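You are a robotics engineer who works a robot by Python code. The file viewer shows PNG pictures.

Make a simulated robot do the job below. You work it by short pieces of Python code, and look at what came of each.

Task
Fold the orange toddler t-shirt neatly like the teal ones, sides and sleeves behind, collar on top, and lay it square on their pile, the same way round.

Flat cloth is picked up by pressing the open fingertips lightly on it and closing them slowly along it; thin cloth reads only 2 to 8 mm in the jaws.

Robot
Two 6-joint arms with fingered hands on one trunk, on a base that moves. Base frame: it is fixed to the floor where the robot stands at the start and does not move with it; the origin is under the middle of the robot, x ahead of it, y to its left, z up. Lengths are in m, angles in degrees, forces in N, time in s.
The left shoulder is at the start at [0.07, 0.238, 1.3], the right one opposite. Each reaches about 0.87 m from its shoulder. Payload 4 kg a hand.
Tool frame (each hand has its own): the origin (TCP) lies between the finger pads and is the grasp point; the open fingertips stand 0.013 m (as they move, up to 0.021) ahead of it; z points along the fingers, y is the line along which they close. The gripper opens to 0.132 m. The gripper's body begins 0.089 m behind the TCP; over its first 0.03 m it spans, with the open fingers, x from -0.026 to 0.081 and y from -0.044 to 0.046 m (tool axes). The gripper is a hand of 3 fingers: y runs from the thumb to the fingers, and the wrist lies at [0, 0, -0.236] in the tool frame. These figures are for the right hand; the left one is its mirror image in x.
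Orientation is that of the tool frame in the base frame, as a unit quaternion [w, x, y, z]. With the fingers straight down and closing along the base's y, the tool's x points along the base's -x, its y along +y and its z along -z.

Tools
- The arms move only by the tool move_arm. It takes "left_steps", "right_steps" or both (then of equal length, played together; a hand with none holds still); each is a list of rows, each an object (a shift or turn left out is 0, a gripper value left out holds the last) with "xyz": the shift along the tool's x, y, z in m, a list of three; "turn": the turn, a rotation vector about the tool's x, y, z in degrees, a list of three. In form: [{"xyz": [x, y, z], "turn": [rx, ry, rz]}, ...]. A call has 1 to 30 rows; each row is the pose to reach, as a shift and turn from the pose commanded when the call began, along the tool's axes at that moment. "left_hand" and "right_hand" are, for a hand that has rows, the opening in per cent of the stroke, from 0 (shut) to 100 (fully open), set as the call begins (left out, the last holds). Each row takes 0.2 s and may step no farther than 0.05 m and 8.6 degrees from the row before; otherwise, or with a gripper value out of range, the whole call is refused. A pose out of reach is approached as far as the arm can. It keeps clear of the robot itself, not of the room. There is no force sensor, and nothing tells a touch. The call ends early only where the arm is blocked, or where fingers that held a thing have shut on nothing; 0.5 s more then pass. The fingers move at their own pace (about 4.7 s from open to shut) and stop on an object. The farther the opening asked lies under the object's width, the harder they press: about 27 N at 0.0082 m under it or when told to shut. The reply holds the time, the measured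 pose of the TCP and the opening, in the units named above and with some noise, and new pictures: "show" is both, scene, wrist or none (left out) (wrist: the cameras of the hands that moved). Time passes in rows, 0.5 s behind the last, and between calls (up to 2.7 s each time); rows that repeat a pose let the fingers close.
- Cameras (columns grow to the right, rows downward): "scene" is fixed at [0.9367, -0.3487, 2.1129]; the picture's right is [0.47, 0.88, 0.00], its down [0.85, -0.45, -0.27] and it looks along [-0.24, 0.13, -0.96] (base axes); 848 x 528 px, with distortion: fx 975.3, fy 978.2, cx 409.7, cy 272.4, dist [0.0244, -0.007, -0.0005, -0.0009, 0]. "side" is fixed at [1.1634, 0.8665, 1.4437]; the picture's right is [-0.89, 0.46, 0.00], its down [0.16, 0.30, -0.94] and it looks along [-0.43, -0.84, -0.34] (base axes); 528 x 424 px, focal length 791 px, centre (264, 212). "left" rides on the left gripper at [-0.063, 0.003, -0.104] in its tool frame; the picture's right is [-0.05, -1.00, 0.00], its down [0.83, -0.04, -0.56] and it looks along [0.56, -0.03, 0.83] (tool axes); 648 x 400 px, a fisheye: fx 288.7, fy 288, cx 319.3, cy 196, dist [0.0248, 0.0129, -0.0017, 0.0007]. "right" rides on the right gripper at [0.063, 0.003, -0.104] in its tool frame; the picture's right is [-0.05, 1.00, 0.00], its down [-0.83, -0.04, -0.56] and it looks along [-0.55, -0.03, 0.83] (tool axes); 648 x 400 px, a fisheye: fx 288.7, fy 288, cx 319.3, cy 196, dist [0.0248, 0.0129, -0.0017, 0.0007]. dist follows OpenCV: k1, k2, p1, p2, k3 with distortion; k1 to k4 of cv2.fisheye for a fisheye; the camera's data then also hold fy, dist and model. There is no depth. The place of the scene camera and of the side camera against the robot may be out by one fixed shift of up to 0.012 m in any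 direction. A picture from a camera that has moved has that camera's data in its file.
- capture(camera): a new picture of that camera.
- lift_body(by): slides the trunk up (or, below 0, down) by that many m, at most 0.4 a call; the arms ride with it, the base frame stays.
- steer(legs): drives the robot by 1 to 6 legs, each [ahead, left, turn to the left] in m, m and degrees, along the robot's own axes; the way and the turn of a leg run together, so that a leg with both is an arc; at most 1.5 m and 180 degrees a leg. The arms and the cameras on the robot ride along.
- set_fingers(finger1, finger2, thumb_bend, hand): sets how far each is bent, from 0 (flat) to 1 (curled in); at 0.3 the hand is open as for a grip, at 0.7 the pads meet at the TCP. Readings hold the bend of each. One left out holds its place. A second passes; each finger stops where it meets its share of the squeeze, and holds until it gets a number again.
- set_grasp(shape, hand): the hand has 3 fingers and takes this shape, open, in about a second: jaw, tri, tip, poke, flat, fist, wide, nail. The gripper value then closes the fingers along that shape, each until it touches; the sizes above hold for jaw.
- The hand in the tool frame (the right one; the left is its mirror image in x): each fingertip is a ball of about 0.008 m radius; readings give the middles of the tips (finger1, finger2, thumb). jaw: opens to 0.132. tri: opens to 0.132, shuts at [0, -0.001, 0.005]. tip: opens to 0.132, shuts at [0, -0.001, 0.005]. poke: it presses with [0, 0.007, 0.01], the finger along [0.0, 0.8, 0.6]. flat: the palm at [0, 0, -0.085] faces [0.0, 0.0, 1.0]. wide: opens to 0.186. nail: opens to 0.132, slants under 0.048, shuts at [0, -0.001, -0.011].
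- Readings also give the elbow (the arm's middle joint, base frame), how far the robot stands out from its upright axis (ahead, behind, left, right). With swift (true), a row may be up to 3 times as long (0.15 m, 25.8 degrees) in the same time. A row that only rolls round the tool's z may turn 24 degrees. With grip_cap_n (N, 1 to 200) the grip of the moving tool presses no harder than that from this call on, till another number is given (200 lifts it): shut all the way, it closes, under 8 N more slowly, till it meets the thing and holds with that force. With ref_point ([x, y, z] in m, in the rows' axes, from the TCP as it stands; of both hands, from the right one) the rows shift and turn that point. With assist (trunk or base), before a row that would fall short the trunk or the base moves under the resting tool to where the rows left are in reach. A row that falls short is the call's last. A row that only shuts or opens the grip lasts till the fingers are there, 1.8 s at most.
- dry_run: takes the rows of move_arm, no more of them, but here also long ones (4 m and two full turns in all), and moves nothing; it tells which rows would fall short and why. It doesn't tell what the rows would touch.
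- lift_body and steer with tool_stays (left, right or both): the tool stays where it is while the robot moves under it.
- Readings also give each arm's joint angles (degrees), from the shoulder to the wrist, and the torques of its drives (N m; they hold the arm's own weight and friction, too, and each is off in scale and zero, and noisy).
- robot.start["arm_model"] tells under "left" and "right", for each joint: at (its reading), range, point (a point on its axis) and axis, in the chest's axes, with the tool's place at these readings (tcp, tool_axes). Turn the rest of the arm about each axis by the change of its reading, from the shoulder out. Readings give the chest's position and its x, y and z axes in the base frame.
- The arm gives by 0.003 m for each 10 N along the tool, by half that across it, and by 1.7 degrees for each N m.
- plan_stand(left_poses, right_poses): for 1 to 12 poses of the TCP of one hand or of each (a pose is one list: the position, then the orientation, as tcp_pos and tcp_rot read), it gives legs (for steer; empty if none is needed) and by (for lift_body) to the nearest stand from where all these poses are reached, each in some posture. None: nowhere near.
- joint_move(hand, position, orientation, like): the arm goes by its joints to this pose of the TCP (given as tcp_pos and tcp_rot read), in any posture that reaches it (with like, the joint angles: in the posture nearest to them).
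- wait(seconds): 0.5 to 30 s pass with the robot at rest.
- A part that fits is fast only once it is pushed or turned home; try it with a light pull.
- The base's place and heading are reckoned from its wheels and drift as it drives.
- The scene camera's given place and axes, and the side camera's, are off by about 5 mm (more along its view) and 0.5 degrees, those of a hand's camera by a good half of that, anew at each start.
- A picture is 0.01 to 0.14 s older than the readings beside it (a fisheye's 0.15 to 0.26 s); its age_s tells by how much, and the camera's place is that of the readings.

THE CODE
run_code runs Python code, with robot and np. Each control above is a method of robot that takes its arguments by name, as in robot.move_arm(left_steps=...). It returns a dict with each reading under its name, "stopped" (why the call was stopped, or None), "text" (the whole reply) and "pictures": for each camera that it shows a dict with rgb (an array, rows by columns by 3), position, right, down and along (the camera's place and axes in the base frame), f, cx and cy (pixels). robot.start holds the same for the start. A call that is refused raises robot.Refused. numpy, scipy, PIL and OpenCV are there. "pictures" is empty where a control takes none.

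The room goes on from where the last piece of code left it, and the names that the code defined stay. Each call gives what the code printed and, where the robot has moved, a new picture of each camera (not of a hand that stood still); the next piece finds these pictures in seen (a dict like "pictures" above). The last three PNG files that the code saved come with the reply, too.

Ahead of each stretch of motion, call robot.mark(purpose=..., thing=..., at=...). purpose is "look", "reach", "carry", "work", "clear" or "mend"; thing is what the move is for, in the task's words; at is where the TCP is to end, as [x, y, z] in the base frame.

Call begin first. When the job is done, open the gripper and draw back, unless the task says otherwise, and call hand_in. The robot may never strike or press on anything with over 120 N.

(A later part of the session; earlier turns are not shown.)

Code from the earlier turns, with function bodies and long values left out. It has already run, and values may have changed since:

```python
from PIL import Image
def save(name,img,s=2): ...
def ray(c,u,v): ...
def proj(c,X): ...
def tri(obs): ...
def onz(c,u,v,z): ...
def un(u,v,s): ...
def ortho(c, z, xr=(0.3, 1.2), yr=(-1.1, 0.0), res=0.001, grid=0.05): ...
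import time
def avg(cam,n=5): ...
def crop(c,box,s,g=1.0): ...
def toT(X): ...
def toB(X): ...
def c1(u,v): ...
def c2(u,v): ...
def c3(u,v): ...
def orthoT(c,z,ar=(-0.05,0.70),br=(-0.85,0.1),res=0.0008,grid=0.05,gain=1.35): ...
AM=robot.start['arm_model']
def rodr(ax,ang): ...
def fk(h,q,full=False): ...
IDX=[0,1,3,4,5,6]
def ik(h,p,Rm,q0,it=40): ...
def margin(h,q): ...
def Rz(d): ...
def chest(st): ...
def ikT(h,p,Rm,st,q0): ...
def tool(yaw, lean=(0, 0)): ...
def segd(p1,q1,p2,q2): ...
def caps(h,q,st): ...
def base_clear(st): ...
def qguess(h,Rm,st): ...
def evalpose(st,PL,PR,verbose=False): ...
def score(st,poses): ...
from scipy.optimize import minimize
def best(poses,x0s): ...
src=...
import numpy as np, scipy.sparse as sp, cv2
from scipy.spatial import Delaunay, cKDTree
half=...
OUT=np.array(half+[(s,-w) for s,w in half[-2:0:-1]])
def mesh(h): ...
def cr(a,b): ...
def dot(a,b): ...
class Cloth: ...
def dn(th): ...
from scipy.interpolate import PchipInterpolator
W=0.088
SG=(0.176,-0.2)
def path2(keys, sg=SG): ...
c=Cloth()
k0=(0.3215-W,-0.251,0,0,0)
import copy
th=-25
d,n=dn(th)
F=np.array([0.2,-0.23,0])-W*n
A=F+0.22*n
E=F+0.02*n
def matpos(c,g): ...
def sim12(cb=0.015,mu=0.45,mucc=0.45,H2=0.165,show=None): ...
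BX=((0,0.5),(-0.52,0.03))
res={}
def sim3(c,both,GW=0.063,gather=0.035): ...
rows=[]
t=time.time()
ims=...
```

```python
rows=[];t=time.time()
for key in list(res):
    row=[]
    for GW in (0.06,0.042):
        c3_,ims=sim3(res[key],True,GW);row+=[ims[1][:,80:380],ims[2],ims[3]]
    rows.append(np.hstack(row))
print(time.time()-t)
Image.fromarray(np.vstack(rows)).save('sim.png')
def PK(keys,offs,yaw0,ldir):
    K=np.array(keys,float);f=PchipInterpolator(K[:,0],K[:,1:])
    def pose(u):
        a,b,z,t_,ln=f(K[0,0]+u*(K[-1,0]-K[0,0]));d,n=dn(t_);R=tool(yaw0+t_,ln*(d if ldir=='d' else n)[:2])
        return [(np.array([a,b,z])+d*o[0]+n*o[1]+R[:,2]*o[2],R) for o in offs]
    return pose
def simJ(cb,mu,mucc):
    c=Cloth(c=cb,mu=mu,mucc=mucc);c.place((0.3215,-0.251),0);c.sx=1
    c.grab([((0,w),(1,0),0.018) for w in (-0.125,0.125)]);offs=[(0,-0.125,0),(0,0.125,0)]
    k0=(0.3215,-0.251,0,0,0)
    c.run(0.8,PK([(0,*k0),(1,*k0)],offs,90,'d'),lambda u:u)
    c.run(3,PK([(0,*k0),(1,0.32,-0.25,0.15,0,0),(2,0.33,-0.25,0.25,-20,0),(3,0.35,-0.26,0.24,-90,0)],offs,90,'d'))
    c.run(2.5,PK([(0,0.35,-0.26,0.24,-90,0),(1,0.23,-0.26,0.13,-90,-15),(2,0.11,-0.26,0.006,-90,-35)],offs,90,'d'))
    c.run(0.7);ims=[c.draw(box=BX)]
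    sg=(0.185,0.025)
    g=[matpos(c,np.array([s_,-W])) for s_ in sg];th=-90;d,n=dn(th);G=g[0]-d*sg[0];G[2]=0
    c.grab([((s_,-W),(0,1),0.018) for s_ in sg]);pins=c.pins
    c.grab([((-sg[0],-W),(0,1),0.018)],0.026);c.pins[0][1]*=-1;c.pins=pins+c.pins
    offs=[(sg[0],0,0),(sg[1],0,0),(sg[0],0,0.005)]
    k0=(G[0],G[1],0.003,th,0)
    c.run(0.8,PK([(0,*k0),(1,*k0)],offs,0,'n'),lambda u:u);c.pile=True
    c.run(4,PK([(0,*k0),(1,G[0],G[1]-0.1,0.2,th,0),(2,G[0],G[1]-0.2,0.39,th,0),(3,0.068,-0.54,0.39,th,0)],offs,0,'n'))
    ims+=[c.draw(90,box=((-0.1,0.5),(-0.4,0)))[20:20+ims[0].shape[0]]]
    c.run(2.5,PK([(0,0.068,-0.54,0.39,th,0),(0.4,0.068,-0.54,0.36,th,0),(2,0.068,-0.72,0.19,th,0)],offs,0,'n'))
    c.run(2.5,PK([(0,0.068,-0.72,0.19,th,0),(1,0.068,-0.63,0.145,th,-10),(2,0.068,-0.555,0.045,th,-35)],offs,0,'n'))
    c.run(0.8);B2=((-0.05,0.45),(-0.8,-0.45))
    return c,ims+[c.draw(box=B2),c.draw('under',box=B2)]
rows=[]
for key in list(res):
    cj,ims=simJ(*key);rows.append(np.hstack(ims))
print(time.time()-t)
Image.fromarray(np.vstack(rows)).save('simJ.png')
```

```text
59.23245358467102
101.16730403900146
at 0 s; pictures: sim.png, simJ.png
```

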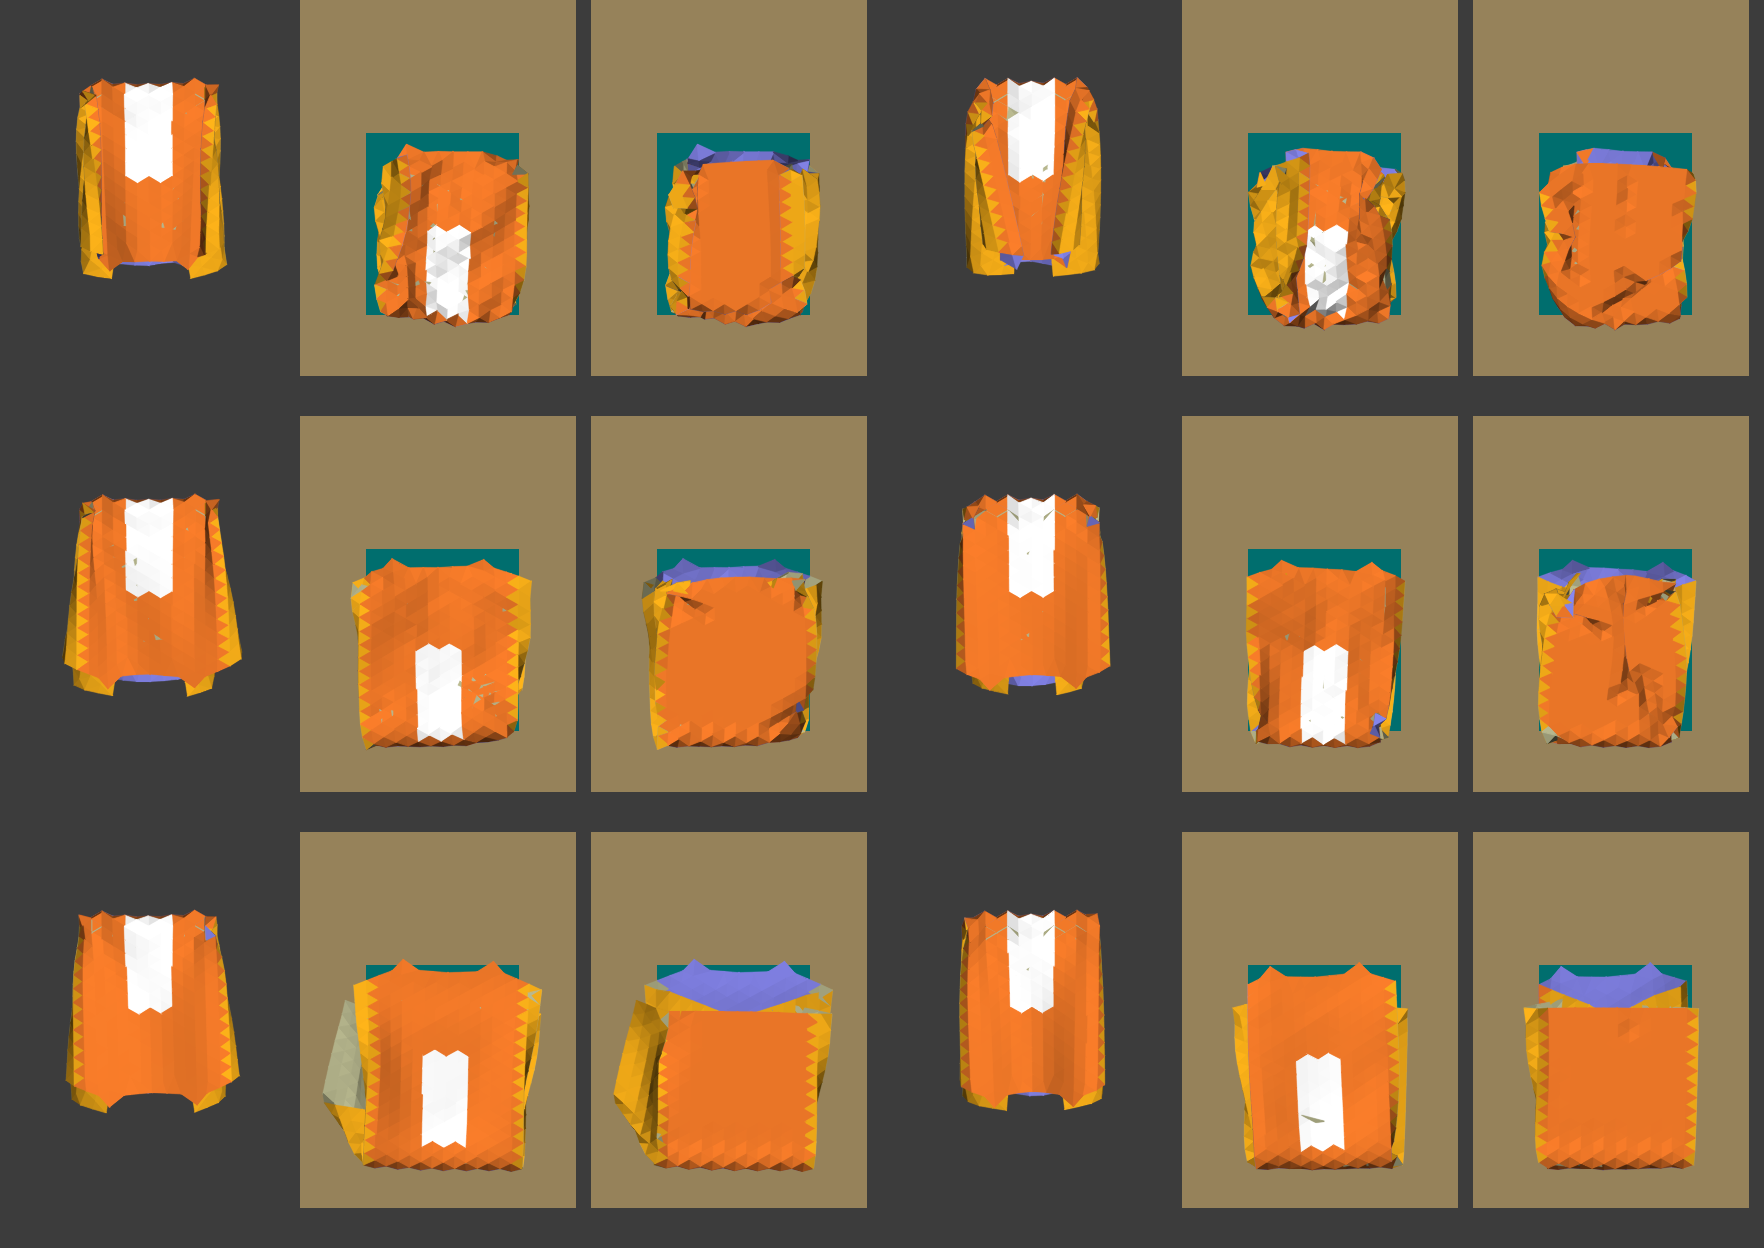

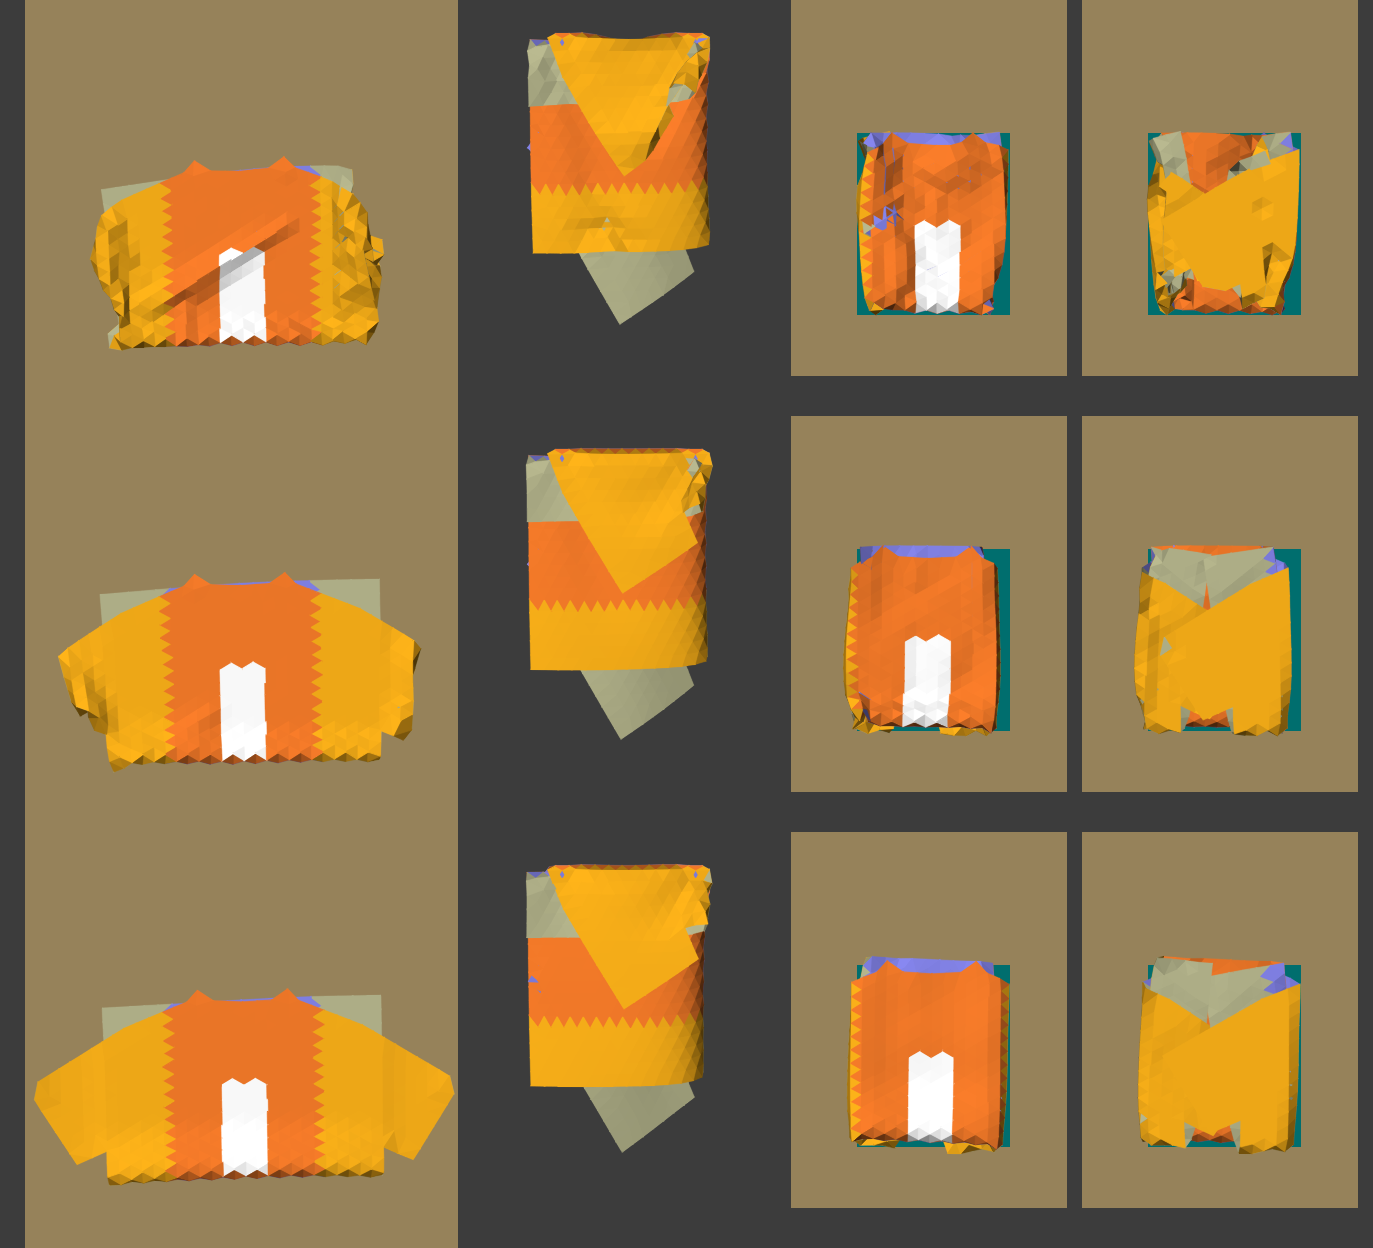

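```python
import math
Z0={h:fk(h,[0]*7,True) for h in ('left','right')}
def Ry_(t): c,s=math.cos(t),math.sin(t);return np.array([[c,0,s],[0,1,0],[-s,0,c]])
def Rx_(t): c,s=math.cos(t),math.sin(t);return np.array([[1,0,0],[0,c,-s],[0,s,c]])
def Rz(d): t=math.radians(d);c,s=math.cos(t),math.sin(t);return np.array([[c,-s,0],[s,c,0],[0,0,1]])
for h in Z0: print(h,Z0[h][3].round(2).tolist())
UP=np.array([0.0305,0,-0.3204]);FO=np.array([-0.0298,0,-0.3155]);L1=np.linalg.norm(UP);L2=np.linalg.norm(FO)
E0=math.atan2(UP[0],-UP[2])-math.atan2(FO[0],-FO[2]);T0=np.array([[0,1,0],[1,0,0],[0,0,-1.]])
def aik(h,p,Rm,st):
    c,R=chest(st);p=R.T@(p-c);Rm=R.T@Rm;sg=1 if h=='left' else -1
    S_=np.array([0.0664,0.2377*sg,0.0006]);Wr=p-0.2363*Rm[:,2];r=Wr-S_;D_=np.linalg.norm(r)
    ce=(D_*D_-L1*L1-L2*L2)/(2*L1*L2);over=max(0,D_-(L1+L2))
    e=math.acos(max(-1,min(1,ce)))+E0;w=UP+Ry_(-e)@FO
    ph=math.asin(max(-1,min(1,r[1]/-w[2])));w2=Rx_(ph)@w
    ps=math.atan2(r[0],-r[2])-math.atan2(w2[0],-w2[2]);R1=Ry_(-ps)@Rx_(ph);R2=R1@Ry_(-e)
    M=R2.T@Rm@T0.T   # Rz(a) Ry(b) Rz(g)
    b=math.acos(max(-1,min(1,M[2,2])));a=math.atan2(M[1,2],M[0,2]);g=math.atan2(M[2,1],-M[2,0])
    q=np.degrees([ps,ph*sg,0,e,a*sg,-b,g*sg]);f=lambda v:R@v+c
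    return q,D_,f(S_),f(S_+R1@UP),f(Wr),R@R2@np.array([-math.sin(a),math.cos(a),0])
st=(-0.2,-0.43,20,1.4)
for h,p in (('left',(0.19,-0.25,0.81)),('right',(0.35,-0.3,0.81))):
    Rm=tool(90,(5,8));print(aik(h,np.array(p),Rm,st)[0].round(1),ikT(h,p,Rm,st,qguess(h,Rm,st))[0].round(1))
RG=np.array(AM['left']['range']);TT=np.linspace(0,1,7)[:,None]
def arm_pts(h,p,Rm,st):
    q,D_,S_,El,Wr,a6=aik(h,p,Rm,st);sx=1 if h=='right' else -1
    m=np.minimum(q-RG[:,0],RG[:,1]-q)[IDX];m[2]=min(m[2],(0.632-D_)*600)
    pts=np.vstack([El+(Wr-El)*TT,Wr+a6*0.022,Wr-a6*0.022,p+np.array([[0,0,-0.17],[0,0,-0.12],[sx*0.06,0,-0.105],[-sx*0.035,0,-0.11],[0,0,-0.06],[0,0,-0.02]])@Rm.T,S_])
    return q,m,pts
RAD=np.array([0.065,0.05,0.05,0.048,0.048,0.05,0.055,0.055,0.055,0.042,0.042,0.022,0.02,0.025,0.022,0.085])
def ev(st,PL,PR,verbose=False):
    ql,ml,pl=arm_pts('left',*PL,st);qr,mr,pr=arm_pts('right',*PR,st)
    arm=(np.linalg.norm(pl[:,None]-pr[None],axis=2)-RAD[:,None]-RAD[None]).min()
    wall=min((pl[:,1]-RAD).min(),(pr[:,1]-RAD).min())+0.805
    if verbose: print('  L',ql[IDX].round(0),'R',qr[IDX].round(0),'jm %.1f arm %.3f wall %.3f base %.3f'%(min(ml.min(),mr.min()),arm,wall,base_clear(st)))
    return np.r_[ml,mr,arm*250,wall*200]
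def maximin(fun,x0,lo,hi,sc):
    x0,lo,hi,sc=map(lambda v:np.array(v,float),(x0,lo,hi,sc))
    z0=np.r_[x0/sc,fun(x0).min()]
    r=minimize(lambda z:-z[-1]+0.01*np.sum((z[:-1]-x0/sc)**2),z0,constraints=[dict(type='ineq',fun=lambda z:fun(z[:-1]*sc)-z[-1])],bounds=list(zip(lo/sc,hi/sc))+[(None,None)],method='SLSQP',options=dict(maxiter=80,eps=1e-3))
    x=r.x[:-1]*sc;return fun(x).min(),x
def tool2(yaw,lx,ly):
    # ly: lean of wrist toward +tool y (about tool x); lx: lean of wrist toward +tool x (about tool y, applied last)
    y=Rz(yaw)[:,0];z=np.array([0,0,-1.]);R=np.stack([np.cross(y,z),y,z],1)
    return R@Rx_(math.radians(ly))@Ry_(-math.radians(lx))
print(-tool2(90,10,0)[:,2],-tool2(90,0,10)[:,2],tool2(90,0,0)[:,0])
# final drape
def fin(x,sp,v=False):
    st=x[:4];o=[[base_clear(st)*200,(-0.13-st[0])*400]]
    for (b,z),ly in zip(((-0.54,1.19),(-0.63,1.08),(-0.72,0.99),(-0.63,0.95),(-0.555,0.85)),x[4:9]):
        o.append(ev(st,(np.array([0.278,b,z]),tool2(92,-sp[0],ly)),(np.array([0.098,b,z]),tool2(92,sp[1],ly)),v))
    return np.concatenate(o)
for sp in ((0,0),(0,10),(5,12),(10,15)):
    s,x=maximin(lambda x:fin(x,sp),[-0.2,-0.28,-32,1.42,15,20,25,25,30],[-0.5,-0.6,-70,1.1,-10,-10,-10,0,25],[0,0.2,0,1.48,45,45,45,45,45],[.05,.05,10,.05]+[10]*5)
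    print(sp,round(s,1),x.round(3));fin(x,sp,True)
```

```text
left [[0.0, -1.0, 0.0], [1.0, 0.0, 0.0], [0.0, 0.0, 0.0], [0.0, -1.0, 0.0], [-0.0, 0.0, 1.0], [0.0, -1.0, 0.0], [-0.0, 0.0, 1.0]]
right [[0.0, -1.0, 0.0], [-1.0, 0.0, -0.0], [0.0, 0.0, 0.0], [-0.0, -1.0, 0.0], [0.0, -0.0, -1.0], [0.0, -1.0, 0.0], [0.0, -0.0, -1.0]]
[ 11.1 -22.7   0.   69.  -15.7 -88.2  77.4] [ 11.1 -22.8   0.   68.8 -15.8 -88.2  77.5]
[ 50.  -17.9   0.   10.8 -15.9 -71.8 -48.9] [ 54.9 -16.5   0.    1.  -14.1 -66.9 -47.4]
[-0.1736  0.      0.9848] [0.     0.1736 0.9848] [-1.  0.  0.]
(0, 0) -67.0 [ -0.2   -0.28 -32.     1.42  15.    20.    25.    25.    30.  ]
  L [  38.  -30.   97.  -17. -125.  129.] R [  -0.  -90.  121.  -96.  -76. -154.] jm -67.0 arm 0.008 wall 0.202 base 0.070
  L [ 34. -30.  77. -12. -98. 135.] R [  -0.  -55.  117.  -69.  -88. -148.] jm -31.7 arm -0.006 wall 0.160 base 0.070
  L [ 46. -28.  37.  -4. -67. 142.] R [   5.  -23.  105.  -43.  -92. -134.] jm -4.8 arm 0.027 wall 0.071 base 0.070
  L [ 26. -24.  65.  -4. -76. 132.] R [  -8.  -40.  103.  -59.  -76. -130.] jm -17.4 arm 0.005 wall 0.161 base 0.070
  L [ 15. -14.  66.  11. -64. 122.] R [ -13.  -41.   82.  -73.  -60. -105.] jm -18.1 arm 0.005 wall 0.202 base 0.070
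(0, 10) -67.0 [ -0.2   -0.28 -32.     1.42  15.    20.    25.    25.    30.  ]
  L [  38.  -30.   97.  -17. -125.  129.] R [  -1.  -90.  130.  -83.  -72. -166.] jm -67.0 arm 0.008 wall 0.202 base 0.070
  L [ 34. -30.  77. -12. -98. 135.] R [  -8.  -61.  125.  -60.  -77. -156.] jm -37.6 arm 0.013 wall 0.160 base 0.070
  L [ 46. -28.  37.  -4. -67. 142.] R [  -1.  -21.  113.  -33.  -85. -136.] jm -4.8 arm 0.063 wall 0.071 base 0.070
  L [ 26. -24.  65.  -4. -76. 132.] R [ -15.  -41.  110.  -49.  -66. -137.] jm -18.0 arm 0.031 wall 0.161 base 0.070
  L [ 15. -14.  66.  11. -64. 122.] R [ -20.  -42.   89.  -68.  -46. -112.] jm -18.7 arm 0.032 wall 0.202 base 0.070
(5, 12) -67.0 [ -0.2   -0.28 -32.     1.42  15.    20.    25.    25.    30.  ]
  L [  40.  -26.   94.   -7. -128.  134.] R [  -2.  -90.  131.  -81.  -71. -168.] jm -67.0 arm 0.008 wall 0.202 base 0.070
  L [  37.  -27.   73.   -5. -101.  137.] R [ -10.  -61.  127.  -58.  -76. -158.] jm -38.4 arm 0.034 wall 0.160 base 0.070
  L [ 53. -25.  28.   4. -66. 140.] R [  -2.  -20.  114.  -31.  -84. -136.] jm -2.4 arm 0.090 wall 0.071 base 0.070
  L [ 30. -22.  61.   3. -79. 132.] R [ -16.  -41.  111.  -47.  -64. -139.] jm -17.8 arm 0.054 wall 0.161 base 0.070
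  L [ 19. -13.  61.  16. -67. 121.] R [ -22.  -42.   90.  -66.  -43. -113.] jm -18.5 arm 0.052 wall 0.202 base 0.070
(10, 15) -67.0 [ -0.2   -0.28 -32.     1.42  15.    20.    25.    25.    30.  ]
  L [  43.  -22.   90.    2. -130.  139.] R [  -2.  -90.  134.  -76.  -71. -172.] jm -67.0 arm 0.008 wall 0.202 base 0.070
  L [  40.  -24.   68.    2. -103.  138.] R [ -12.  -62.  129.  -54.  -74. -161.] jm -39.2 arm 0.055 wall 0.159 base 0.070
  L [ 62. -23.  11.  14. -62. 136.] R [  -4.  -19.  115.  -27.  -82. -137.] jm -6.8 arm 0.119 wall 0.071 base 0.070
  L [ 34. -20.  55.   9. -81. 131.] R [ -18.  -40.  113.  -43.  -62. -141.] jm -17.2 arm 0.077 wall 0.161 base 0.070
  L [ 23. -11.  55.  21. -70. 119.] R [ -24.  -41.   92.  -63.  -40. -116.] jm -18.1 arm 0.074 wall 0.202 base 0.070
at 0 s; pictures: none, as the robot has not moved
```

```python
def multi(fun,x0,lo,hi,sc,n=6,spread=1.2,seed=0):
    rs=np.random.RandomState(seed);bb=None
    for i in range(n):
        x=np.clip(np.array(x0,float)+(rs.randn(len(x0))*np.array(sc)*spread if i else 0),lo,hi)
        s,x=maximin(fun,x,lo,hi,sc)
        if bb is None or s>bb[0]: bb=(s,x)
    return bb
t=time.time()
for sp in ((0,0),(0,10),(8,8),(15,15)):
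    s,x=multi(lambda x:fin(x,sp),[-0.27,-0.25,-32,1.42,0,15,35,25,25],[-0.5,-0.6,-70,1.1,-25,-10,-10,0,20],[0,0.2,0,1.48,45,45,45,45,45],[.03,.03,6,.04]+[6]*5)
    print(sp,round(s,1),x.round(3));fin(x,sp,True)
print(time.time()-t)
```

```text
(0, 0) -6.8 [ -0.206  -0.064 -62.548   1.419 -17.36    6.683  45.     25.194  20.   ]
  L [  84.   -5.   11.   -7. -111.  158.] R [  66.  -27.   42.    4. -122. -127.] jm -6.8 arm 0.040 wall 0.122 base -0.034
  L [ 75.  -5.  11.   1. -80. 159.] R [  56.  -27.   41.  -19.  -96. -135.] jm -6.8 arm 0.037 wall 0.132 base -0.034
  L [ 60.  -3.  11.  28. -32. 138.] R [  47.  -27.   28.  -60.  -54. -113.] jm -6.8 arm 0.050 wall 0.077 base -0.034
  L [ 47.  -2.  37.   9. -61. 153.] R [  40.  -30.   39.  -43.  -68. -127.] jm -6.8 arm 0.041 wall 0.162 base -0.034
  L [ 38.   0.  36.  10. -56. 150.] R [  45.  -30.   11.  -45.  -53. -109.] jm -6.8 arm 0.048 wall 0.235 base -0.034
(0, 10) -4.9 [ -0.201  -0.094 -63.751   1.48  -21.915   5.403  45.     20.187  20.   ]
  L [  68.   -4.   31.  -10. -119.  156.] R [  49.  -28.   60.    6. -120. -128.] jm -4.8 arm 0.080 wall 0.106 base -0.024
  L [ 58.  -3.  33.   0. -86. 159.] R [  40.  -28.   58.  -17.  -90. -141.] jm -4.8 arm 0.076 wall 0.126 base -0.024
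  L [ 54.  -1.  11.  36. -27. 130.] R [  33.  -26.   39.  -57.  -40. -120.] jm -4.8 arm 0.090 wall 0.077 base -0.024
  L [ 46.  -1.  29.   9. -57. 153.] R [  31.  -28.   45.  -32.  -58. -135.] jm -4.8 arm 0.079 wall 0.160 base -0.024
  L [ 37.   2.  27.  14. -46. 147.] R [  37.  -28.   11.  -46.  -37. -110.] jm -4.9 arm 0.089 wall 0.235 base -0.024
(8, 8) -6.0 [ -0.191  -0.098 -65.107   1.48  -25.      4.491  45.     19.495  20.   ]
  L [  75.   -1.   15.   -2. -116.  159.] R [  51.  -28.   55.    8. -121. -128.] jm -6.0 arm 0.101 wall 0.095 base -0.030
  L [ 60.   0.  30.   9. -89. 157.] R [  41.  -29.   56.  -19.  -91. -141.] jm -6.0 arm 0.100 wall 0.123 base -0.030
  L [ 54.   2.  11.  48. -35. 119.] R [  33.  -28.   39.  -60.  -42. -118.] jm -6.0 arm 0.101 wall 0.077 base -0.030
  L [ 48.   2.  25.  19. -60. 146.] R [  31.  -29.   44.  -34.  -60. -135.] jm -6.0 arm 0.101 wall 0.160 base -0.030
  L [ 39.   5.  22.  27. -49. 137.] R [  37.  -29.   11.  -49.  -39. -109.] jm -6.0 arm 0.101 wall 0.235 base -0.030
(15, 15) -6.8 [ -0.185  -0.1   -66.485   1.467 -25.      5.428  45.     20.956  20.   ]
  L [  74.    3.   19.    5. -122.  160.] R [  46.  -28.   65.   10. -122. -128.] jm -6.8 arm 0.129 wall 0.097 base -0.034
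  L [ 59.   4.  33.  18. -93. 155.] R [  35.  -30.   66.  -15.  -91. -146.] jm -6.8 arm 0.129 wall 0.126 base -0.034
  L [ 55.   5.  11.  55. -43. 115.] R [  26.  -28.   52.  -47.  -38. -136.] jm -6.8 arm 0.129 wall 0.076 base -0.034
  L [ 47.   6.  29.  29. -66. 142.] R [  23.  -30.   56.  -28.  -58. -145.] jm -6.8 arm 0.129 wall 0.160 base -0.034
  L [ 40.   8.  21.  36. -55. 132.] R [  19.  -30.   41.  -36.  -42. -134.] jm -6.8 arm 0.129 wall 0.234 base -0.034
11.47999382019043
at 0 s; pictures: none, as the robot has not moved
```

```python
def fin(x,sp,v=False):
    st=x[:4];o=[[base_clear(st)*200,(-0.13-st[0])*400]]
    for (b,z),l1,l2 in zip(((-0.54,1.19),(-0.63,1.08),(-0.72,0.99),(-0.63,0.95),(-0.555,0.85)),x[4:9],x[9:14]):
        o.append(ev(st,(np.array([0.278,b,z]),tool2(92,-sp[0],l1)),(np.array([0.098,b,z]),tool2(92,sp[1],l2)),v))
    return np.concatenate(o)
t=time.time()
for sp in ((0,0),(0,12),(10,12)):
  for lo_end in (10,-5):
    s,x=multi(lambda x:fin(x,sp),[-0.22,-0.28,-32,1.45,15,25,40,30,30,-20,-5,10,5,10],[-0.5,-0.6,-70,1.1,-25,-10,-10,0,20,-35,-35,-35,-25,lo_end],[0,0.2,0,1.48]+[45]*10,[.03,.03,6,.04]+[6]*10,n=4)
    print(sp,round(s,1),x.round(3));fin(x,sp,True)
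print(time.time()-t)
```

```text
(0, 0) -4.1 [ -0.214  -0.089 -59.587   1.423  11.687  10.841  45.     31.121  38.854
 -35.     -7.068  21.814   4.168  10.   ]
  L [  50.   -3.   79.    4. -119.  156.] R [  75.  -20.   21.   24. -119. -124.] jm -4.1 arm 0.097 wall 0.059 base -0.021
  L [ 61.  -6.  37.   1. -88. 157.] R [  64.  -21.   29.   -4.  -99. -133.] jm 0.5 arm 0.041 wall 0.074 base -0.021
  L [ 60.  -5.  11.  29. -32. 135.] R [  63.  -21.   11.  -28.  -62. -123.] jm -4.1 arm 0.052 wall 0.070 base -0.021
  L [ 39.  -3.  48.  13. -60. 149.] R [  58.  -22.   15.  -15.  -73. -128.] jm -3.8 arm 0.056 wall 0.119 base -0.021
  L [ 23.   2.  52.  29. -44. 136.] R [  47.  -27.   11.  -31.  -58. -116.] jm -4.1 arm 0.063 wall 0.216 base -0.021
(0, 0) -3.3 [ -0.231  -0.068 -59.448   1.351  19.715  11.438  45.     31.123  38.855
 -24.1    -3.005  24.782   5.061   2.791]
  L [  58.   -0.   79.   10. -118.  158.] R [  86.  -22.   18.   19. -118. -122.] jm -3.3 arm 0.094 wall 0.096 base -0.017
  L [ 77.  -6.  18.   3. -85. 157.] R [  77.  -21.   18.   -2.  -98. -131.] jm -3.3 arm 0.038 wall 0.090 base -0.017
  L [ 63.  -5.  18.  24. -42. 143.] R [  66.  -22.   18.  -29.  -70. -126.] jm -3.3 arm 0.047 wall 0.071 base -0.017
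  L [ 46.  -3.  50.  13. -68. 151.] R [  64.  -23.   18.  -14.  -81. -129.] jm -3.3 arm 0.054 wall 0.123 base -0.017
  L [ 26.   3.  62.  25. -55. 143.] R [  52.  -26.   18.  -19.  -72. -125.] jm -3.3 arm 0.076 wall 0.188 base -0.017
(0, 12) -3.2 [ -0.211  -0.095 -63.145   1.463  10.446  10.736  45.     31.123  38.855
 -35.     -7.791  18.079   1.207  10.   ]
  L [  44.    2.   84.    7. -118.  158.] R [  58.  -22.   44.   25. -118. -122.] jm -3.2 arm 0.116 wall 0.061 base -0.016
  L [ 53.  -3.  46.   3. -89. 157.] R [  52.  -22.   42.    1.  -94. -137.] jm 1.2 arm 0.088 wall 0.072 base -0.016
  L [ 52.  -1.  19.  31. -32. 135.] R [  55.  -20.   19.  -16.  -54. -135.] jm -3.2 arm 0.102 wall 0.069 base -0.016
  L [ 35.   1.  48.  16. -56. 149.] R [  52.  -21.   19.   -5.  -63. -137.] jm -3.2 arm 0.103 wall 0.108 base -0.016
  L [ 22.   5.  46.  36. -37. 132.] R [  37.  -26.   19.  -25.  -46. -127.] jm -3.2 arm 0.103 wall 0.215 base -0.016
(0, 12) -1.0 [ -0.238  -0.072 -61.394   1.366  23.483  10.735  45.     31.123  38.855
 -35.     -7.792  17.295  -1.4    -3.503]
  L [  52.    5.   86.   16. -116.  160.] R [  78.  -19.   25.   33. -116. -119.] jm -1.0 arm 0.129 wall 0.061 base -0.005
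  L [ 71.  -3.  28.   3. -89. 156.] R [  67.  -20.   34.    6.  -98. -133.] jm 0.1 arm 0.089 wall 0.071 base -0.005
  L [ 58.  -2.  25.  24. -44. 143.] R [  61.  -20.   25.  -13.  -68. -137.] jm -1.0 arm 0.101 wall 0.069 base -0.005
  L [ 43.   0.  52.  15. -67. 151.] R [  58.  -21.   25.   -1.  -78. -136.] jm -1.0 arm 0.105 wall 0.097 base -0.005
  L [ 24.   6.  61.  28. -53. 142.] R [  47.  -24.   25.   -5.  -69. -134.] jm -1.0 arm 0.113 wall 0.163 base -0.005
(10, 12) -4.4 [ -0.197  -0.105 -65.587   1.475  20.896  24.997  45.     29.997  29.997
 -34.991  -5.682  16.605   3.043  10.451]
  L [  34.   15.   95.   34. -111.  166.] R [  55.  -24.   47.   22. -119. -123.] jm -4.0 arm 0.144 wall 0.062 base -0.021
  L [ 37.   6.  67.  25. -86. 154.] R [  47.  -25.   48.   -4.  -94. -139.] jm -2.1 arm 0.123 wall 0.081 base -0.021
  L [ 54.   4.  11.  52. -38. 117.] R [  58.  -21.   11.  -16.  -51. -135.] jm -4.4 arm 0.121 wall 0.068 base -0.021
  L [ 35.   6.  45.  31. -60. 142.] R [  45.  -24.   27.  -10.  -65. -138.] jm -0.8 arm 0.120 wall 0.115 base -0.021
  L [ 28.   9.  37.  41. -48. 129.] R [  39.  -27.   12.  -28.  -41. -125.] jm -4.3 arm 0.117 wall 0.217 base -0.021
(10, 12) -2.0 [ -0.225  -0.076 -63.858   1.366  24.014  24.997  45.     29.997  29.997
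 -35.     -5.003  16.026   4.21   -5.   ]
  L [  51.   13.   85.   34. -117.  165.] R [  77.  -21.   27.   32. -117. -119.] jm -2.0 arm 0.144 wall 0.061 base -0.010
  L [ 53.   5.  58.  24. -94. 155.] R [  62.  -23.   41.    1. -100. -134.] jm -0.5 arm 0.122 wall 0.082 base -0.010
  L [ 59.   3.  23.  39. -51. 132.] R [  63.  -21.   23.  -12.  -67. -138.] jm -2.0 arm 0.122 wall 0.068 base -0.010
  L [ 44.   6.  49.  28. -73. 147.] R [  49.  -25.   40.  -10.  -81. -138.] jm -2.0 arm 0.120 wall 0.120 base -0.010
  L [ 30.  10.  55.  34. -66. 141.] R [  48.  -25.   23.   -5.  -69. -135.] jm -2.0 arm 0.126 wall 0.158 base -0.010
20.51244854927063
at 0 s; pictures: none, as the robot has not moved
```

```python
def part(x,way,sp,v=False,al=(0.278,0.098)):
    st=x[:4];o=[[base_clear(st)*200,(-0.13-st[0])*400]];k=len(way)
    for (b,z),l1,l2 in zip(way,x[4:4+k],x[4+k:4+2*k]):
        o.append(ev(st,(np.array([al[0],b,z]),tool2(92,-sp[0],l1)),(np.array([al[1],b,z]),tool2(92,sp[1],l2)),v))
    return np.concatenate(o)
t=time.time()
way=((-0.72,0.99),(-0.63,0.95),(-0.555,0.85))
for sp in ((0,0),(0,12),(10,12)):
    s,x=multi(lambda x:part(x,way,sp),[-0.22,-0.26,-35,1.47,40,35,30,10,10,10],[-0.5,-0.6,-70,1.1,-10,0,15,-35,-25,5],[0,0.2,0,1.48]+[55]*6,[.03,.03,8,.04]+[8]*6,n=6)
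    print('C',sp,round(s,1),x.round(3));part(x,way,sp,True)
for way in (((-0.54,1.18),(-0.62,1.09),(-0.72,0.99)),((-0.44,1.17),(-0.52,1.08),(-0.60,1.0))):
  for sp in ((0,0),(0,12)):
    s,x=multi(lambda x:part(x,way,sp),[-0.3,-0.2,-32,1.45,10,25,40,-20,-5,10],[-0.5,-0.6,-70,1.1,-25,-25,-25,-40,-35,-35],[0,0.2,0,1.48]+[55]*6,[.03,.05,8,.04]+[8]*6,n=6)
    print('A',way,sp,round(s,1),x.round(3));part(x,way,sp,True)
# from the fold end (hands side by side)
def finS(x,GW,v=False):
    st=x[:4];o=[[base_clear(st)*200,(-0.13-st[0])*400]]
    for (a,z),l in zip(((0.28,1.06),(0.19,0.96),(0.10,0.85)),x[4:7]):
        o.append(ev(st,(np.array([a,-0.622+GW,z]),tool2(182,-x[7],l)),(np.array([a,-0.622-GW,z]),tool2(2,-x[8],-l)),v))
    return np.concatenate(o)
s,x=multi(lambda x:finS(x,0.05),[-0.3,-0.4,-25,1.45,20,25,35,25,5],[-0.5,-0.6,-70,1.1,-10,0,20,0,-10],[0,0.2,0,1.48,50,50,55,30,25],[.03,.05,8,.04]+[8]*5,n=6)
print('S',round(s,1),x.round(3));finS(x,0.05,True)
print(time.time()-t)
```

```text
C (0, 0) 2.4 [ -0.176  -0.221 -37.082   1.48   55.     33.918  30.436   8.2    13.618
   5.   ]
  L [ 36. -21.  32.  37. -33. 110.] R [  16.   -5.   87.  -11.  -98. -130.] jm 2.4 arm 0.097 wall 0.047 base 0.012
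  L [ 26. -21.  53.   6. -56. 132.] R [   3.  -21.   92.  -31.  -86. -130.] jm 2.4 arm 0.048 wall 0.158 base 0.012
  L [ 23. -14.  43.  13. -46. 125.] R [   2.  -21.   75.  -25.  -75. -123.] jm 2.4 arm 0.058 wall 0.197 base 0.012
C (0, 12) 3.6 [ -0.182  -0.223 -37.948   1.48   55.     33.134  19.293  17.461  -5.496
   5.   ]
  L [ 35. -19.  34.  37. -34. 111.] R [   6.   -7.   98.  -12.  -83. -133.] jm 3.6 arm 0.110 wall 0.069 base 0.018
  L [ 27. -19.  53.   6. -57. 133.] R [   6.   -7.   92.    5.  -92. -129.] jm 3.6 arm 0.110 wall 0.079 base 0.018
  L [ 30. -15.  34.   0. -51. 136.] R [  -5.  -19.   82.  -16.  -65. -129.] jm 3.6 arm 0.091 wall 0.196 base 0.018
C (10, 12) 3.6 [ -0.153  -0.246 -35.291   1.48   55.     32.268  20.018  17.462  -5.496
   5.   ]
  L [ 35. -19.  34.  43. -45. 105.] R [  -3.   -5.  107.  -11.  -84. -131.] jm 3.6 arm 0.128 wall 0.069 base 0.018
  L [ 27. -19.  52.  14. -66. 127.] R [  -3.   -4.  102.    7.  -93. -126.] jm 3.6 arm 0.128 wall 0.078 base 0.018
  L [ 30. -15.  34.  10. -58. 127.] R [ -13.  -19.   90.  -16.  -64. -129.] jm 3.6 arm 0.115 wall 0.196 base 0.018
A ((-0.54, 1.18), (-0.62, 1.09), (-0.72, 0.99)) (0, 0) -0.7 [ -0.393  -0.272 -41.126   1.328  22.104  20.791  55.    -40.    -20.081
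   8.244]
  L [  63.    8.   68.   24. -116.  140.] R [  79.  -24.   26.   37. -116.  -96.] jm -0.7 arm 0.114 wall 0.041 base 0.197
  L [ 65.   0.  46.  15. -97. 137.] R [  74.  -23.   26.   13. -108. -107.] jm -0.7 arm 0.091 wall 0.029 base 0.197
  L [ 58.   1.  26.  50. -53. 113.] R [  65.  -24.   26.  -17.  -90. -112.] jm -0.7 arm 0.097 wall 0.043 base 0.197
A ((-0.54, 1.18), (-0.62, 1.09), (-0.72, 0.99)) (0, 12) 1.5 [ -0.341  -0.166 -51.673   1.331  31.786  12.921  55.    -40.    -17.266
   9.931]
  L [  54.   13.   82.   32. -109.  153.] R [  76.  -22.   30.   39. -114. -104.] jm 1.5 arm 0.138 wall 0.044 base 0.113
  L [ 74.  -0.  30.   8. -94. 145.] R [  70.  -22.   33.   14. -103. -118.] jm 1.5 arm 0.103 wall 0.041 base 0.113
  L [ 56.   2.  30.  45. -47. 123.] R [  63.  -22.   30.  -11.  -79. -126.] jm 1.5 arm 0.116 wall 0.050 base 0.113
A ((-0.44, 1.17), (-0.52, 1.08), (-0.6, 1.0)) (0, 0) 0.2 [ -0.407  -0.183 -38.627   1.33    5.103  20.79   55.    -40.    -19.578
   3.106]
  L [  77.    1.   40.    4. -114.  132.] R [  77.  -23.   28.   37. -115.  -95.] jm 0.2 arm 0.095 wall 0.141 base 0.139
  L [ 69.  -1.  36.  15. -91. 134.] R [  72.  -22.   28.   12. -108. -106.] jm 0.2 arm 0.090 wall 0.131 base 0.139
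  L [ 58.   1.  28.  50. -56. 112.] R [  66.  -23.   28.  -12.  -94. -111.] jm 0.2 arm 0.103 wall 0.142 base 0.139
A ((-0.44, 1.17), (-0.52, 1.08), (-0.6, 1.0)) (0, 12) 2.6 [ -0.359  -0.075 -48.907   1.333  21.51   26.494  55.    -40.    -17.088
   4.517]
  L [  62.    7.   67.   20. -112.  145.] R [  74.  -20.   32.   38. -112. -103.] jm 2.6 arm 0.132 wall 0.144 base 0.069
  L [ 62.   2.  48.  18. -89. 143.] R [  69.  -20.   34.   14. -102. -117.] jm 2.6 arm 0.114 wall 0.142 base 0.069
  L [ 56.   2.  32.  45. -50. 122.] R [  63.  -20.   32.   -6.  -84. -124.] jm 2.6 arm 0.121 wall 0.148 base 0.069
S 7.0 [ -0.402  -0.367 -24.813   1.48   41.266  24.05   20.     30.      4.172]
  L [  22.  -12.   75.   -0.  -49. -165.] R [ 46. -16.  38.   7. -48. -24.] jm 7.0 arm 0.030 wall 0.035 base 0.124
  L [  16.  -14.   71.    4.  -53. -162.] R [ 40. -15.  38.   0. -58. -20.] jm 7.0 arm 0.031 wall 0.037 base 0.124
  L [   9.  -16.   59.    5.  -38. -164.] R [ 28. -12.  38.   1. -50. -24.] jm 7.0 arm 0.031 wall 0.038 base 0.124
9.457596063613892
at 0 s; pictures: none, as the robot has not moved
```

```python
t=time.time()
way=((-0.71,0.99),(-0.63,0.95),(-0.555,0.85))
for sp in ((0,20),(0,30),(0,45),(-15,30)):
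  for mx in (35,50):
    s,x=multi(lambda x:part(x,way,sp),[-0.22,-0.2,-45,1.45,35,30,30,15,15,20],[-0.5,-0.6,-80,1.1,-10,0,15,-10,-10,10],[0,0.2,0,1.48]+[mx]*6,[.03,.03,8,.04]+[8]*6,n=4)
    print('C',sp,mx,round(s,1),x.round(3));part(x,way,sp,True)
way=((-0.54,1.18),(-0.62,1.09),(-0.71,0.99),(-0.63,0.95),(-0.555,0.85))
for sp in ((0,30),(0,45),(-20,30),(-20,45)):
    s,x=multi(lambda x:part(x,way,sp),[-0.26,-0.12,-55,1.4,20,25,45,30,30,-20,-5,10,5,10],[-0.5,-0.6,-80,1.1,-25,-10,-10,0,15,-35,-35,-35,-25,5],[0,0.2,0,1.48]+[50]*10,[.03,.03,6,.04]+[6]*10,n=4)
    print('all',sp,round(s,1),x.round(3));part(x,way,sp,True)
print(time.time()-t)
```

```text
C (0, 20) 35 2.5 [ -0.18   -0.213 -41.168   1.48   35.     16.034  30.435  13.199  18.773
  10.   ]
  L [ 43. -20.  32.   7. -48. 140.] R [   5.   -5.   97.   -1.  -79. -136.] jm 2.5 arm 0.114 wall 0.071 base 0.013
  L [ 40. -20.  35.  -6. -64. 147.] R [  -7.  -20.  100.  -18.  -65. -140.] jm 2.5 arm 0.108 wall 0.159 base 0.013
  L [ 21. -11.  46.  15. -47. 127.] R [  -9.  -20.   83.  -14.  -53. -135.] jm 2.5 arm 0.114 wall 0.214 base 0.013
C (0, 20) 50 3.7 [ -0.19   -0.216 -38.235   1.48   50.     29.203  39.119  13.546  14.008
  10.   ]
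  L [ 37. -19.  34.  28. -37. 120.] R [   4.   -3.   99.    0.  -79. -133.] jm 3.7 arm 0.123 wall 0.072 base 0.019
  L [ 32. -19.  46.   4. -57. 136.] R [  -6.  -16.  100.  -12.  -70. -136.] jm 3.7 arm 0.112 wall 0.154 base 0.019
  L [ 22. -10.  41.  30. -40. 112.] R [  -9.  -19.   84.  -14.  -53. -132.] jm 3.7 arm 0.118 wall 0.213 base 0.019
C (0, 30) 35 4.5 [ -0.19   -0.216 -42.46    1.48   35.     29.999  29.999  14.999  14.999
  10.   ]
  L [ 42. -19.  35.   8. -50. 140.] R [   2.   -4.   98.    8.  -69. -140.] jm 4.5 arm 0.133 wall 0.073 base 0.022
  L [ 27. -16.  55.   6. -60. 137.] R [  -8.  -16.   99.   -2.  -61. -145.] jm 7.0 arm 0.131 wall 0.154 base 0.022
  L [ 21.  -9.  47.  16. -47. 127.] R [ -11.  -19.   82.   -1.  -44. -145.] jm 4.5 arm 0.133 wall 0.212 base 0.022
C (0, 30) 50 5.6 [ -0.199  -0.219 -39.538   1.48   50.     29.999  29.999  14.999  14.999
  10.   ]
  L [ 36. -17.  37.  29. -39. 120.] R [   1.   -2.  100.    8.  -69. -137.] jm 5.6 arm 0.138 wall 0.072 base 0.028
  L [ 31. -17.  49.   6. -58. 135.] R [  -9.  -14.  101.   -2.  -60. -141.] jm 5.9 arm 0.131 wall 0.153 base 0.028
  L [ 25. -10.  40.  16. -46. 125.] R [ -11.  -17.   83.   -1.  -44. -141.] jm 5.6 arm 0.133 wall 0.211 base 0.028
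C (0, 45) 35 7.4 [ -0.212  -0.213 -44.28    1.46   35.     20.614  35.     13.543  14.005
  10.   ]
  L [ 42. -16.  39.  10. -54. 140.] R [   2.   -1.   96.   27.  -59. -148.] jm 7.4 arm 0.142 wall 0.058 base 0.037
  L [ 36. -14.  48.   1. -68. 143.] R [  -8.  -12.   98.   19.  -52. -155.] jm 8.7 arm 0.143 wall 0.142 base 0.037
  L [ 19.  -5.  53.  25. -48. 124.] R [ -11.  -16.   80.   25.  -36. -165.] jm 7.4 arm 0.143 wall 0.209 base 0.037
C (0, 45) 50 8.6 [ -0.217  -0.221 -41.549   1.472  50.     27.356  30.435  13.199  25.085
  10.   ]
  L [ 36. -14.  40.  30. -41. 122.] R [  -1.    1.   96.   28.  -56. -146.] jm 8.6 arm 0.143 wall 0.057 base 0.043
  L [ 33. -14.  49.   6. -62. 137.] R [ -13.  -14.   98.   13.  -39. -160.] jm 8.6 arm 0.142 wall 0.158 base 0.043
  L [ 24.  -7.  44.  19. -48. 125.] R [ -11.  -14.   79.   27.  -33. -163.] jm 8.6 arm 0.143 wall 0.209 base 0.043
C (-15, 30) 35 3.8 [ -0.211  -0.185 -47.15    1.48   35.     20.614  35.     13.543  14.005
  10.   ]
  L [ 41. -19.  34. -15. -40. 160.] R [  12.   -7.   85.    8.  -68. -144.] jm 3.8 arm 0.096 wall 0.069 base 0.019
  L [ 33. -18.  46. -20. -56. 156.] R [   1.  -17.   89.   -1.  -61. -147.] jm 4.8 arm 0.090 wall 0.151 base 0.019
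  L [ 17. -10.  50.   1. -30. 143.] R [  -2.  -19.   72.   -1.  -45. -146.] jm 3.8 arm 0.100 wall 0.212 base 0.019
C (-15, 30) 50 4.9 [ -0.222  -0.186 -44.54    1.48   50.     33.199  44.339  13.026  18.001
  10.   ]
  L [ 36. -18.  36.   3. -23. 146.] R [  12.   -5.   86.    9.  -69. -141.] jm 4.9 arm 0.108 wall 0.066 base 0.024
  L [ 27. -17.  51. -10. -44. 149.] R [  -0.  -17.   90.   -5.  -57. -145.] jm 5.6 arm 0.093 wall 0.158 base 0.024
  L [ 18.  -9.  43.  26. -20. 121.] R [  -2.  -18.   73.   -1.  -44. -143.] jm 4.9 arm 0.108 wall 0.211 base 0.024
all (0, 30) 1.9 [ -0.226  -0.125 -60.153   1.48   22.251  18.848  50.     34.703  36.221
 -35.     -6.408  -0.421   5.326   5.   ]
  L [  32.    6.   96.   17. -108.  158.] R [  36.  -21.   75.   31. -113. -117.] jm 1.9 arm 0.142 wall 0.075 base 0.009
  L [ 41.  -1.  65.   8. -89. 154.] R [  31.  -21.   74.    9.  -92. -140.] jm 1.9 arm 0.135 wall 0.089 base 0.009
  L [ 42.  -1.  31.  40. -33. 126.] R [  47.  -12.   31.   19.  -62. -151.] jm 1.9 arm 0.140 wall 0.023 base 0.009
  L [ 32.   1.  49.  22. -51. 143.] R [  25.  -19.   56.    5.  -62. -150.] jm 3.7 arm 0.137 wall 0.122 base 0.009
  L [ 25.   5.  40.  37. -37. 127.] R [  21.  -21.   40.    4.  -42. -152.] jm 1.9 arm 0.138 wall 0.197 base 0.009
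all (0, 45) 9.5 [ -0.217  -0.226 -42.146   1.48   31.568  40.152  50.     31.123  38.855
 -30.282  -7.792   9.774  -2.552   5.   ]
  L [  25.  -11.  104.   12. -105.  142.] R [   2.  -13.  124.   37. -103. -107.] jm 9.5 arm 0.146 wall 0.104 base 0.048
  L [ 22. -13.  85.  15. -78. 137.] R [  -1.   -6.  114.   29.  -84. -128.] jm 9.5 arm 0.144 wall 0.085 base 0.048
  L [ 35. -13.  41.  31. -41. 121.] R [   0.    1.   94.   30.  -58. -146.] jm 9.5 arm 0.143 wall 0.048 base 0.048
  L [ 29. -13.  53.  11. -59. 134.] R [  -4.   -5.   92.   32.  -59. -145.] jm 10.3 arm 0.143 wall 0.094 base 0.048
  L [ 21.  -4.  44.  35. -42. 113.] R [ -10.  -13.   76.   30.  -36. -162.] jm 9.5 arm 0.143 wall 0.195 base 0.048
all (-20, 30) 2.6 [ -0.247  -0.138 -55.849   1.48   19.999  24.999  50.     29.999  29.999
 -35.     -5.001   9.999   4.999   5.   ]
  L [  30.  -11.   98.  -18. -100.  147.] R [  34.  -19.   79.   32. -112. -114.] jm 2.6 arm 0.102 wall 0.074 base 0.029
  L [ 32. -12.  74. -17. -75. 156.] R [  28.  -20.   78.    8.  -91. -138.] jm 2.7 arm 0.086 wall 0.094 base 0.029
  L [ 40. -10.  32. -12. -20. 169.] R [  33.  -13.   54.    8.  -62. -148.] jm 2.6 arm 0.098 wall 0.058 base 0.029
  L [ 32.  -9.  47. -16. -45. 164.] R [  23.  -18.   60.    5.  -62. -147.] jm 4.9 arm 0.080 wall 0.120 base 0.029
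  L [ 25.  -5.  40. -14. -30. 164.] R [  20.  -20.   44.    3.  -42. -148.] jm 2.6 arm 0.080 wall 0.196 base 0.029
all (-20, 45) 8.0 [ -0.247  -0.173 -48.88    1.466  35.735  48.742  50.     28.907  29.253
 -33.482  -3.966  20.467  10.476   5.   ]
  L [ 21. -15. 108.  -9. -89. 144.] R [  17.  -15.  106.   39. -104. -108.] jm 8.0 arm 0.107 wall 0.097 base 0.040
  L [ 17. -15.  88.  -3. -55. 148.] R [  12.  -13.  100.   23.  -84. -136.] jm 8.0 arm 0.104 wall 0.098 base 0.040
  L [ 36. -15.  40.  -9. -24. 159.] R [  12.   -7.   80.   22.  -52. -158.] jm 8.0 arm 0.102 wall 0.077 base 0.040
  L [ 30. -15.  51. -18. -48. 158.] R [   6.  -13.   82.   21.  -54. -156.] jm 8.3 arm 0.102 wall 0.133 base 0.040
  L [ 22.  -9.  46. -13. -34. 156.] R [   4.  -15.   64.   29.  -39. -164.] jm 8.0 arm 0.103 wall 0.196 base 0.040
6.529381036758423
at 0 s; pictures: none, as the robot has not moved
```

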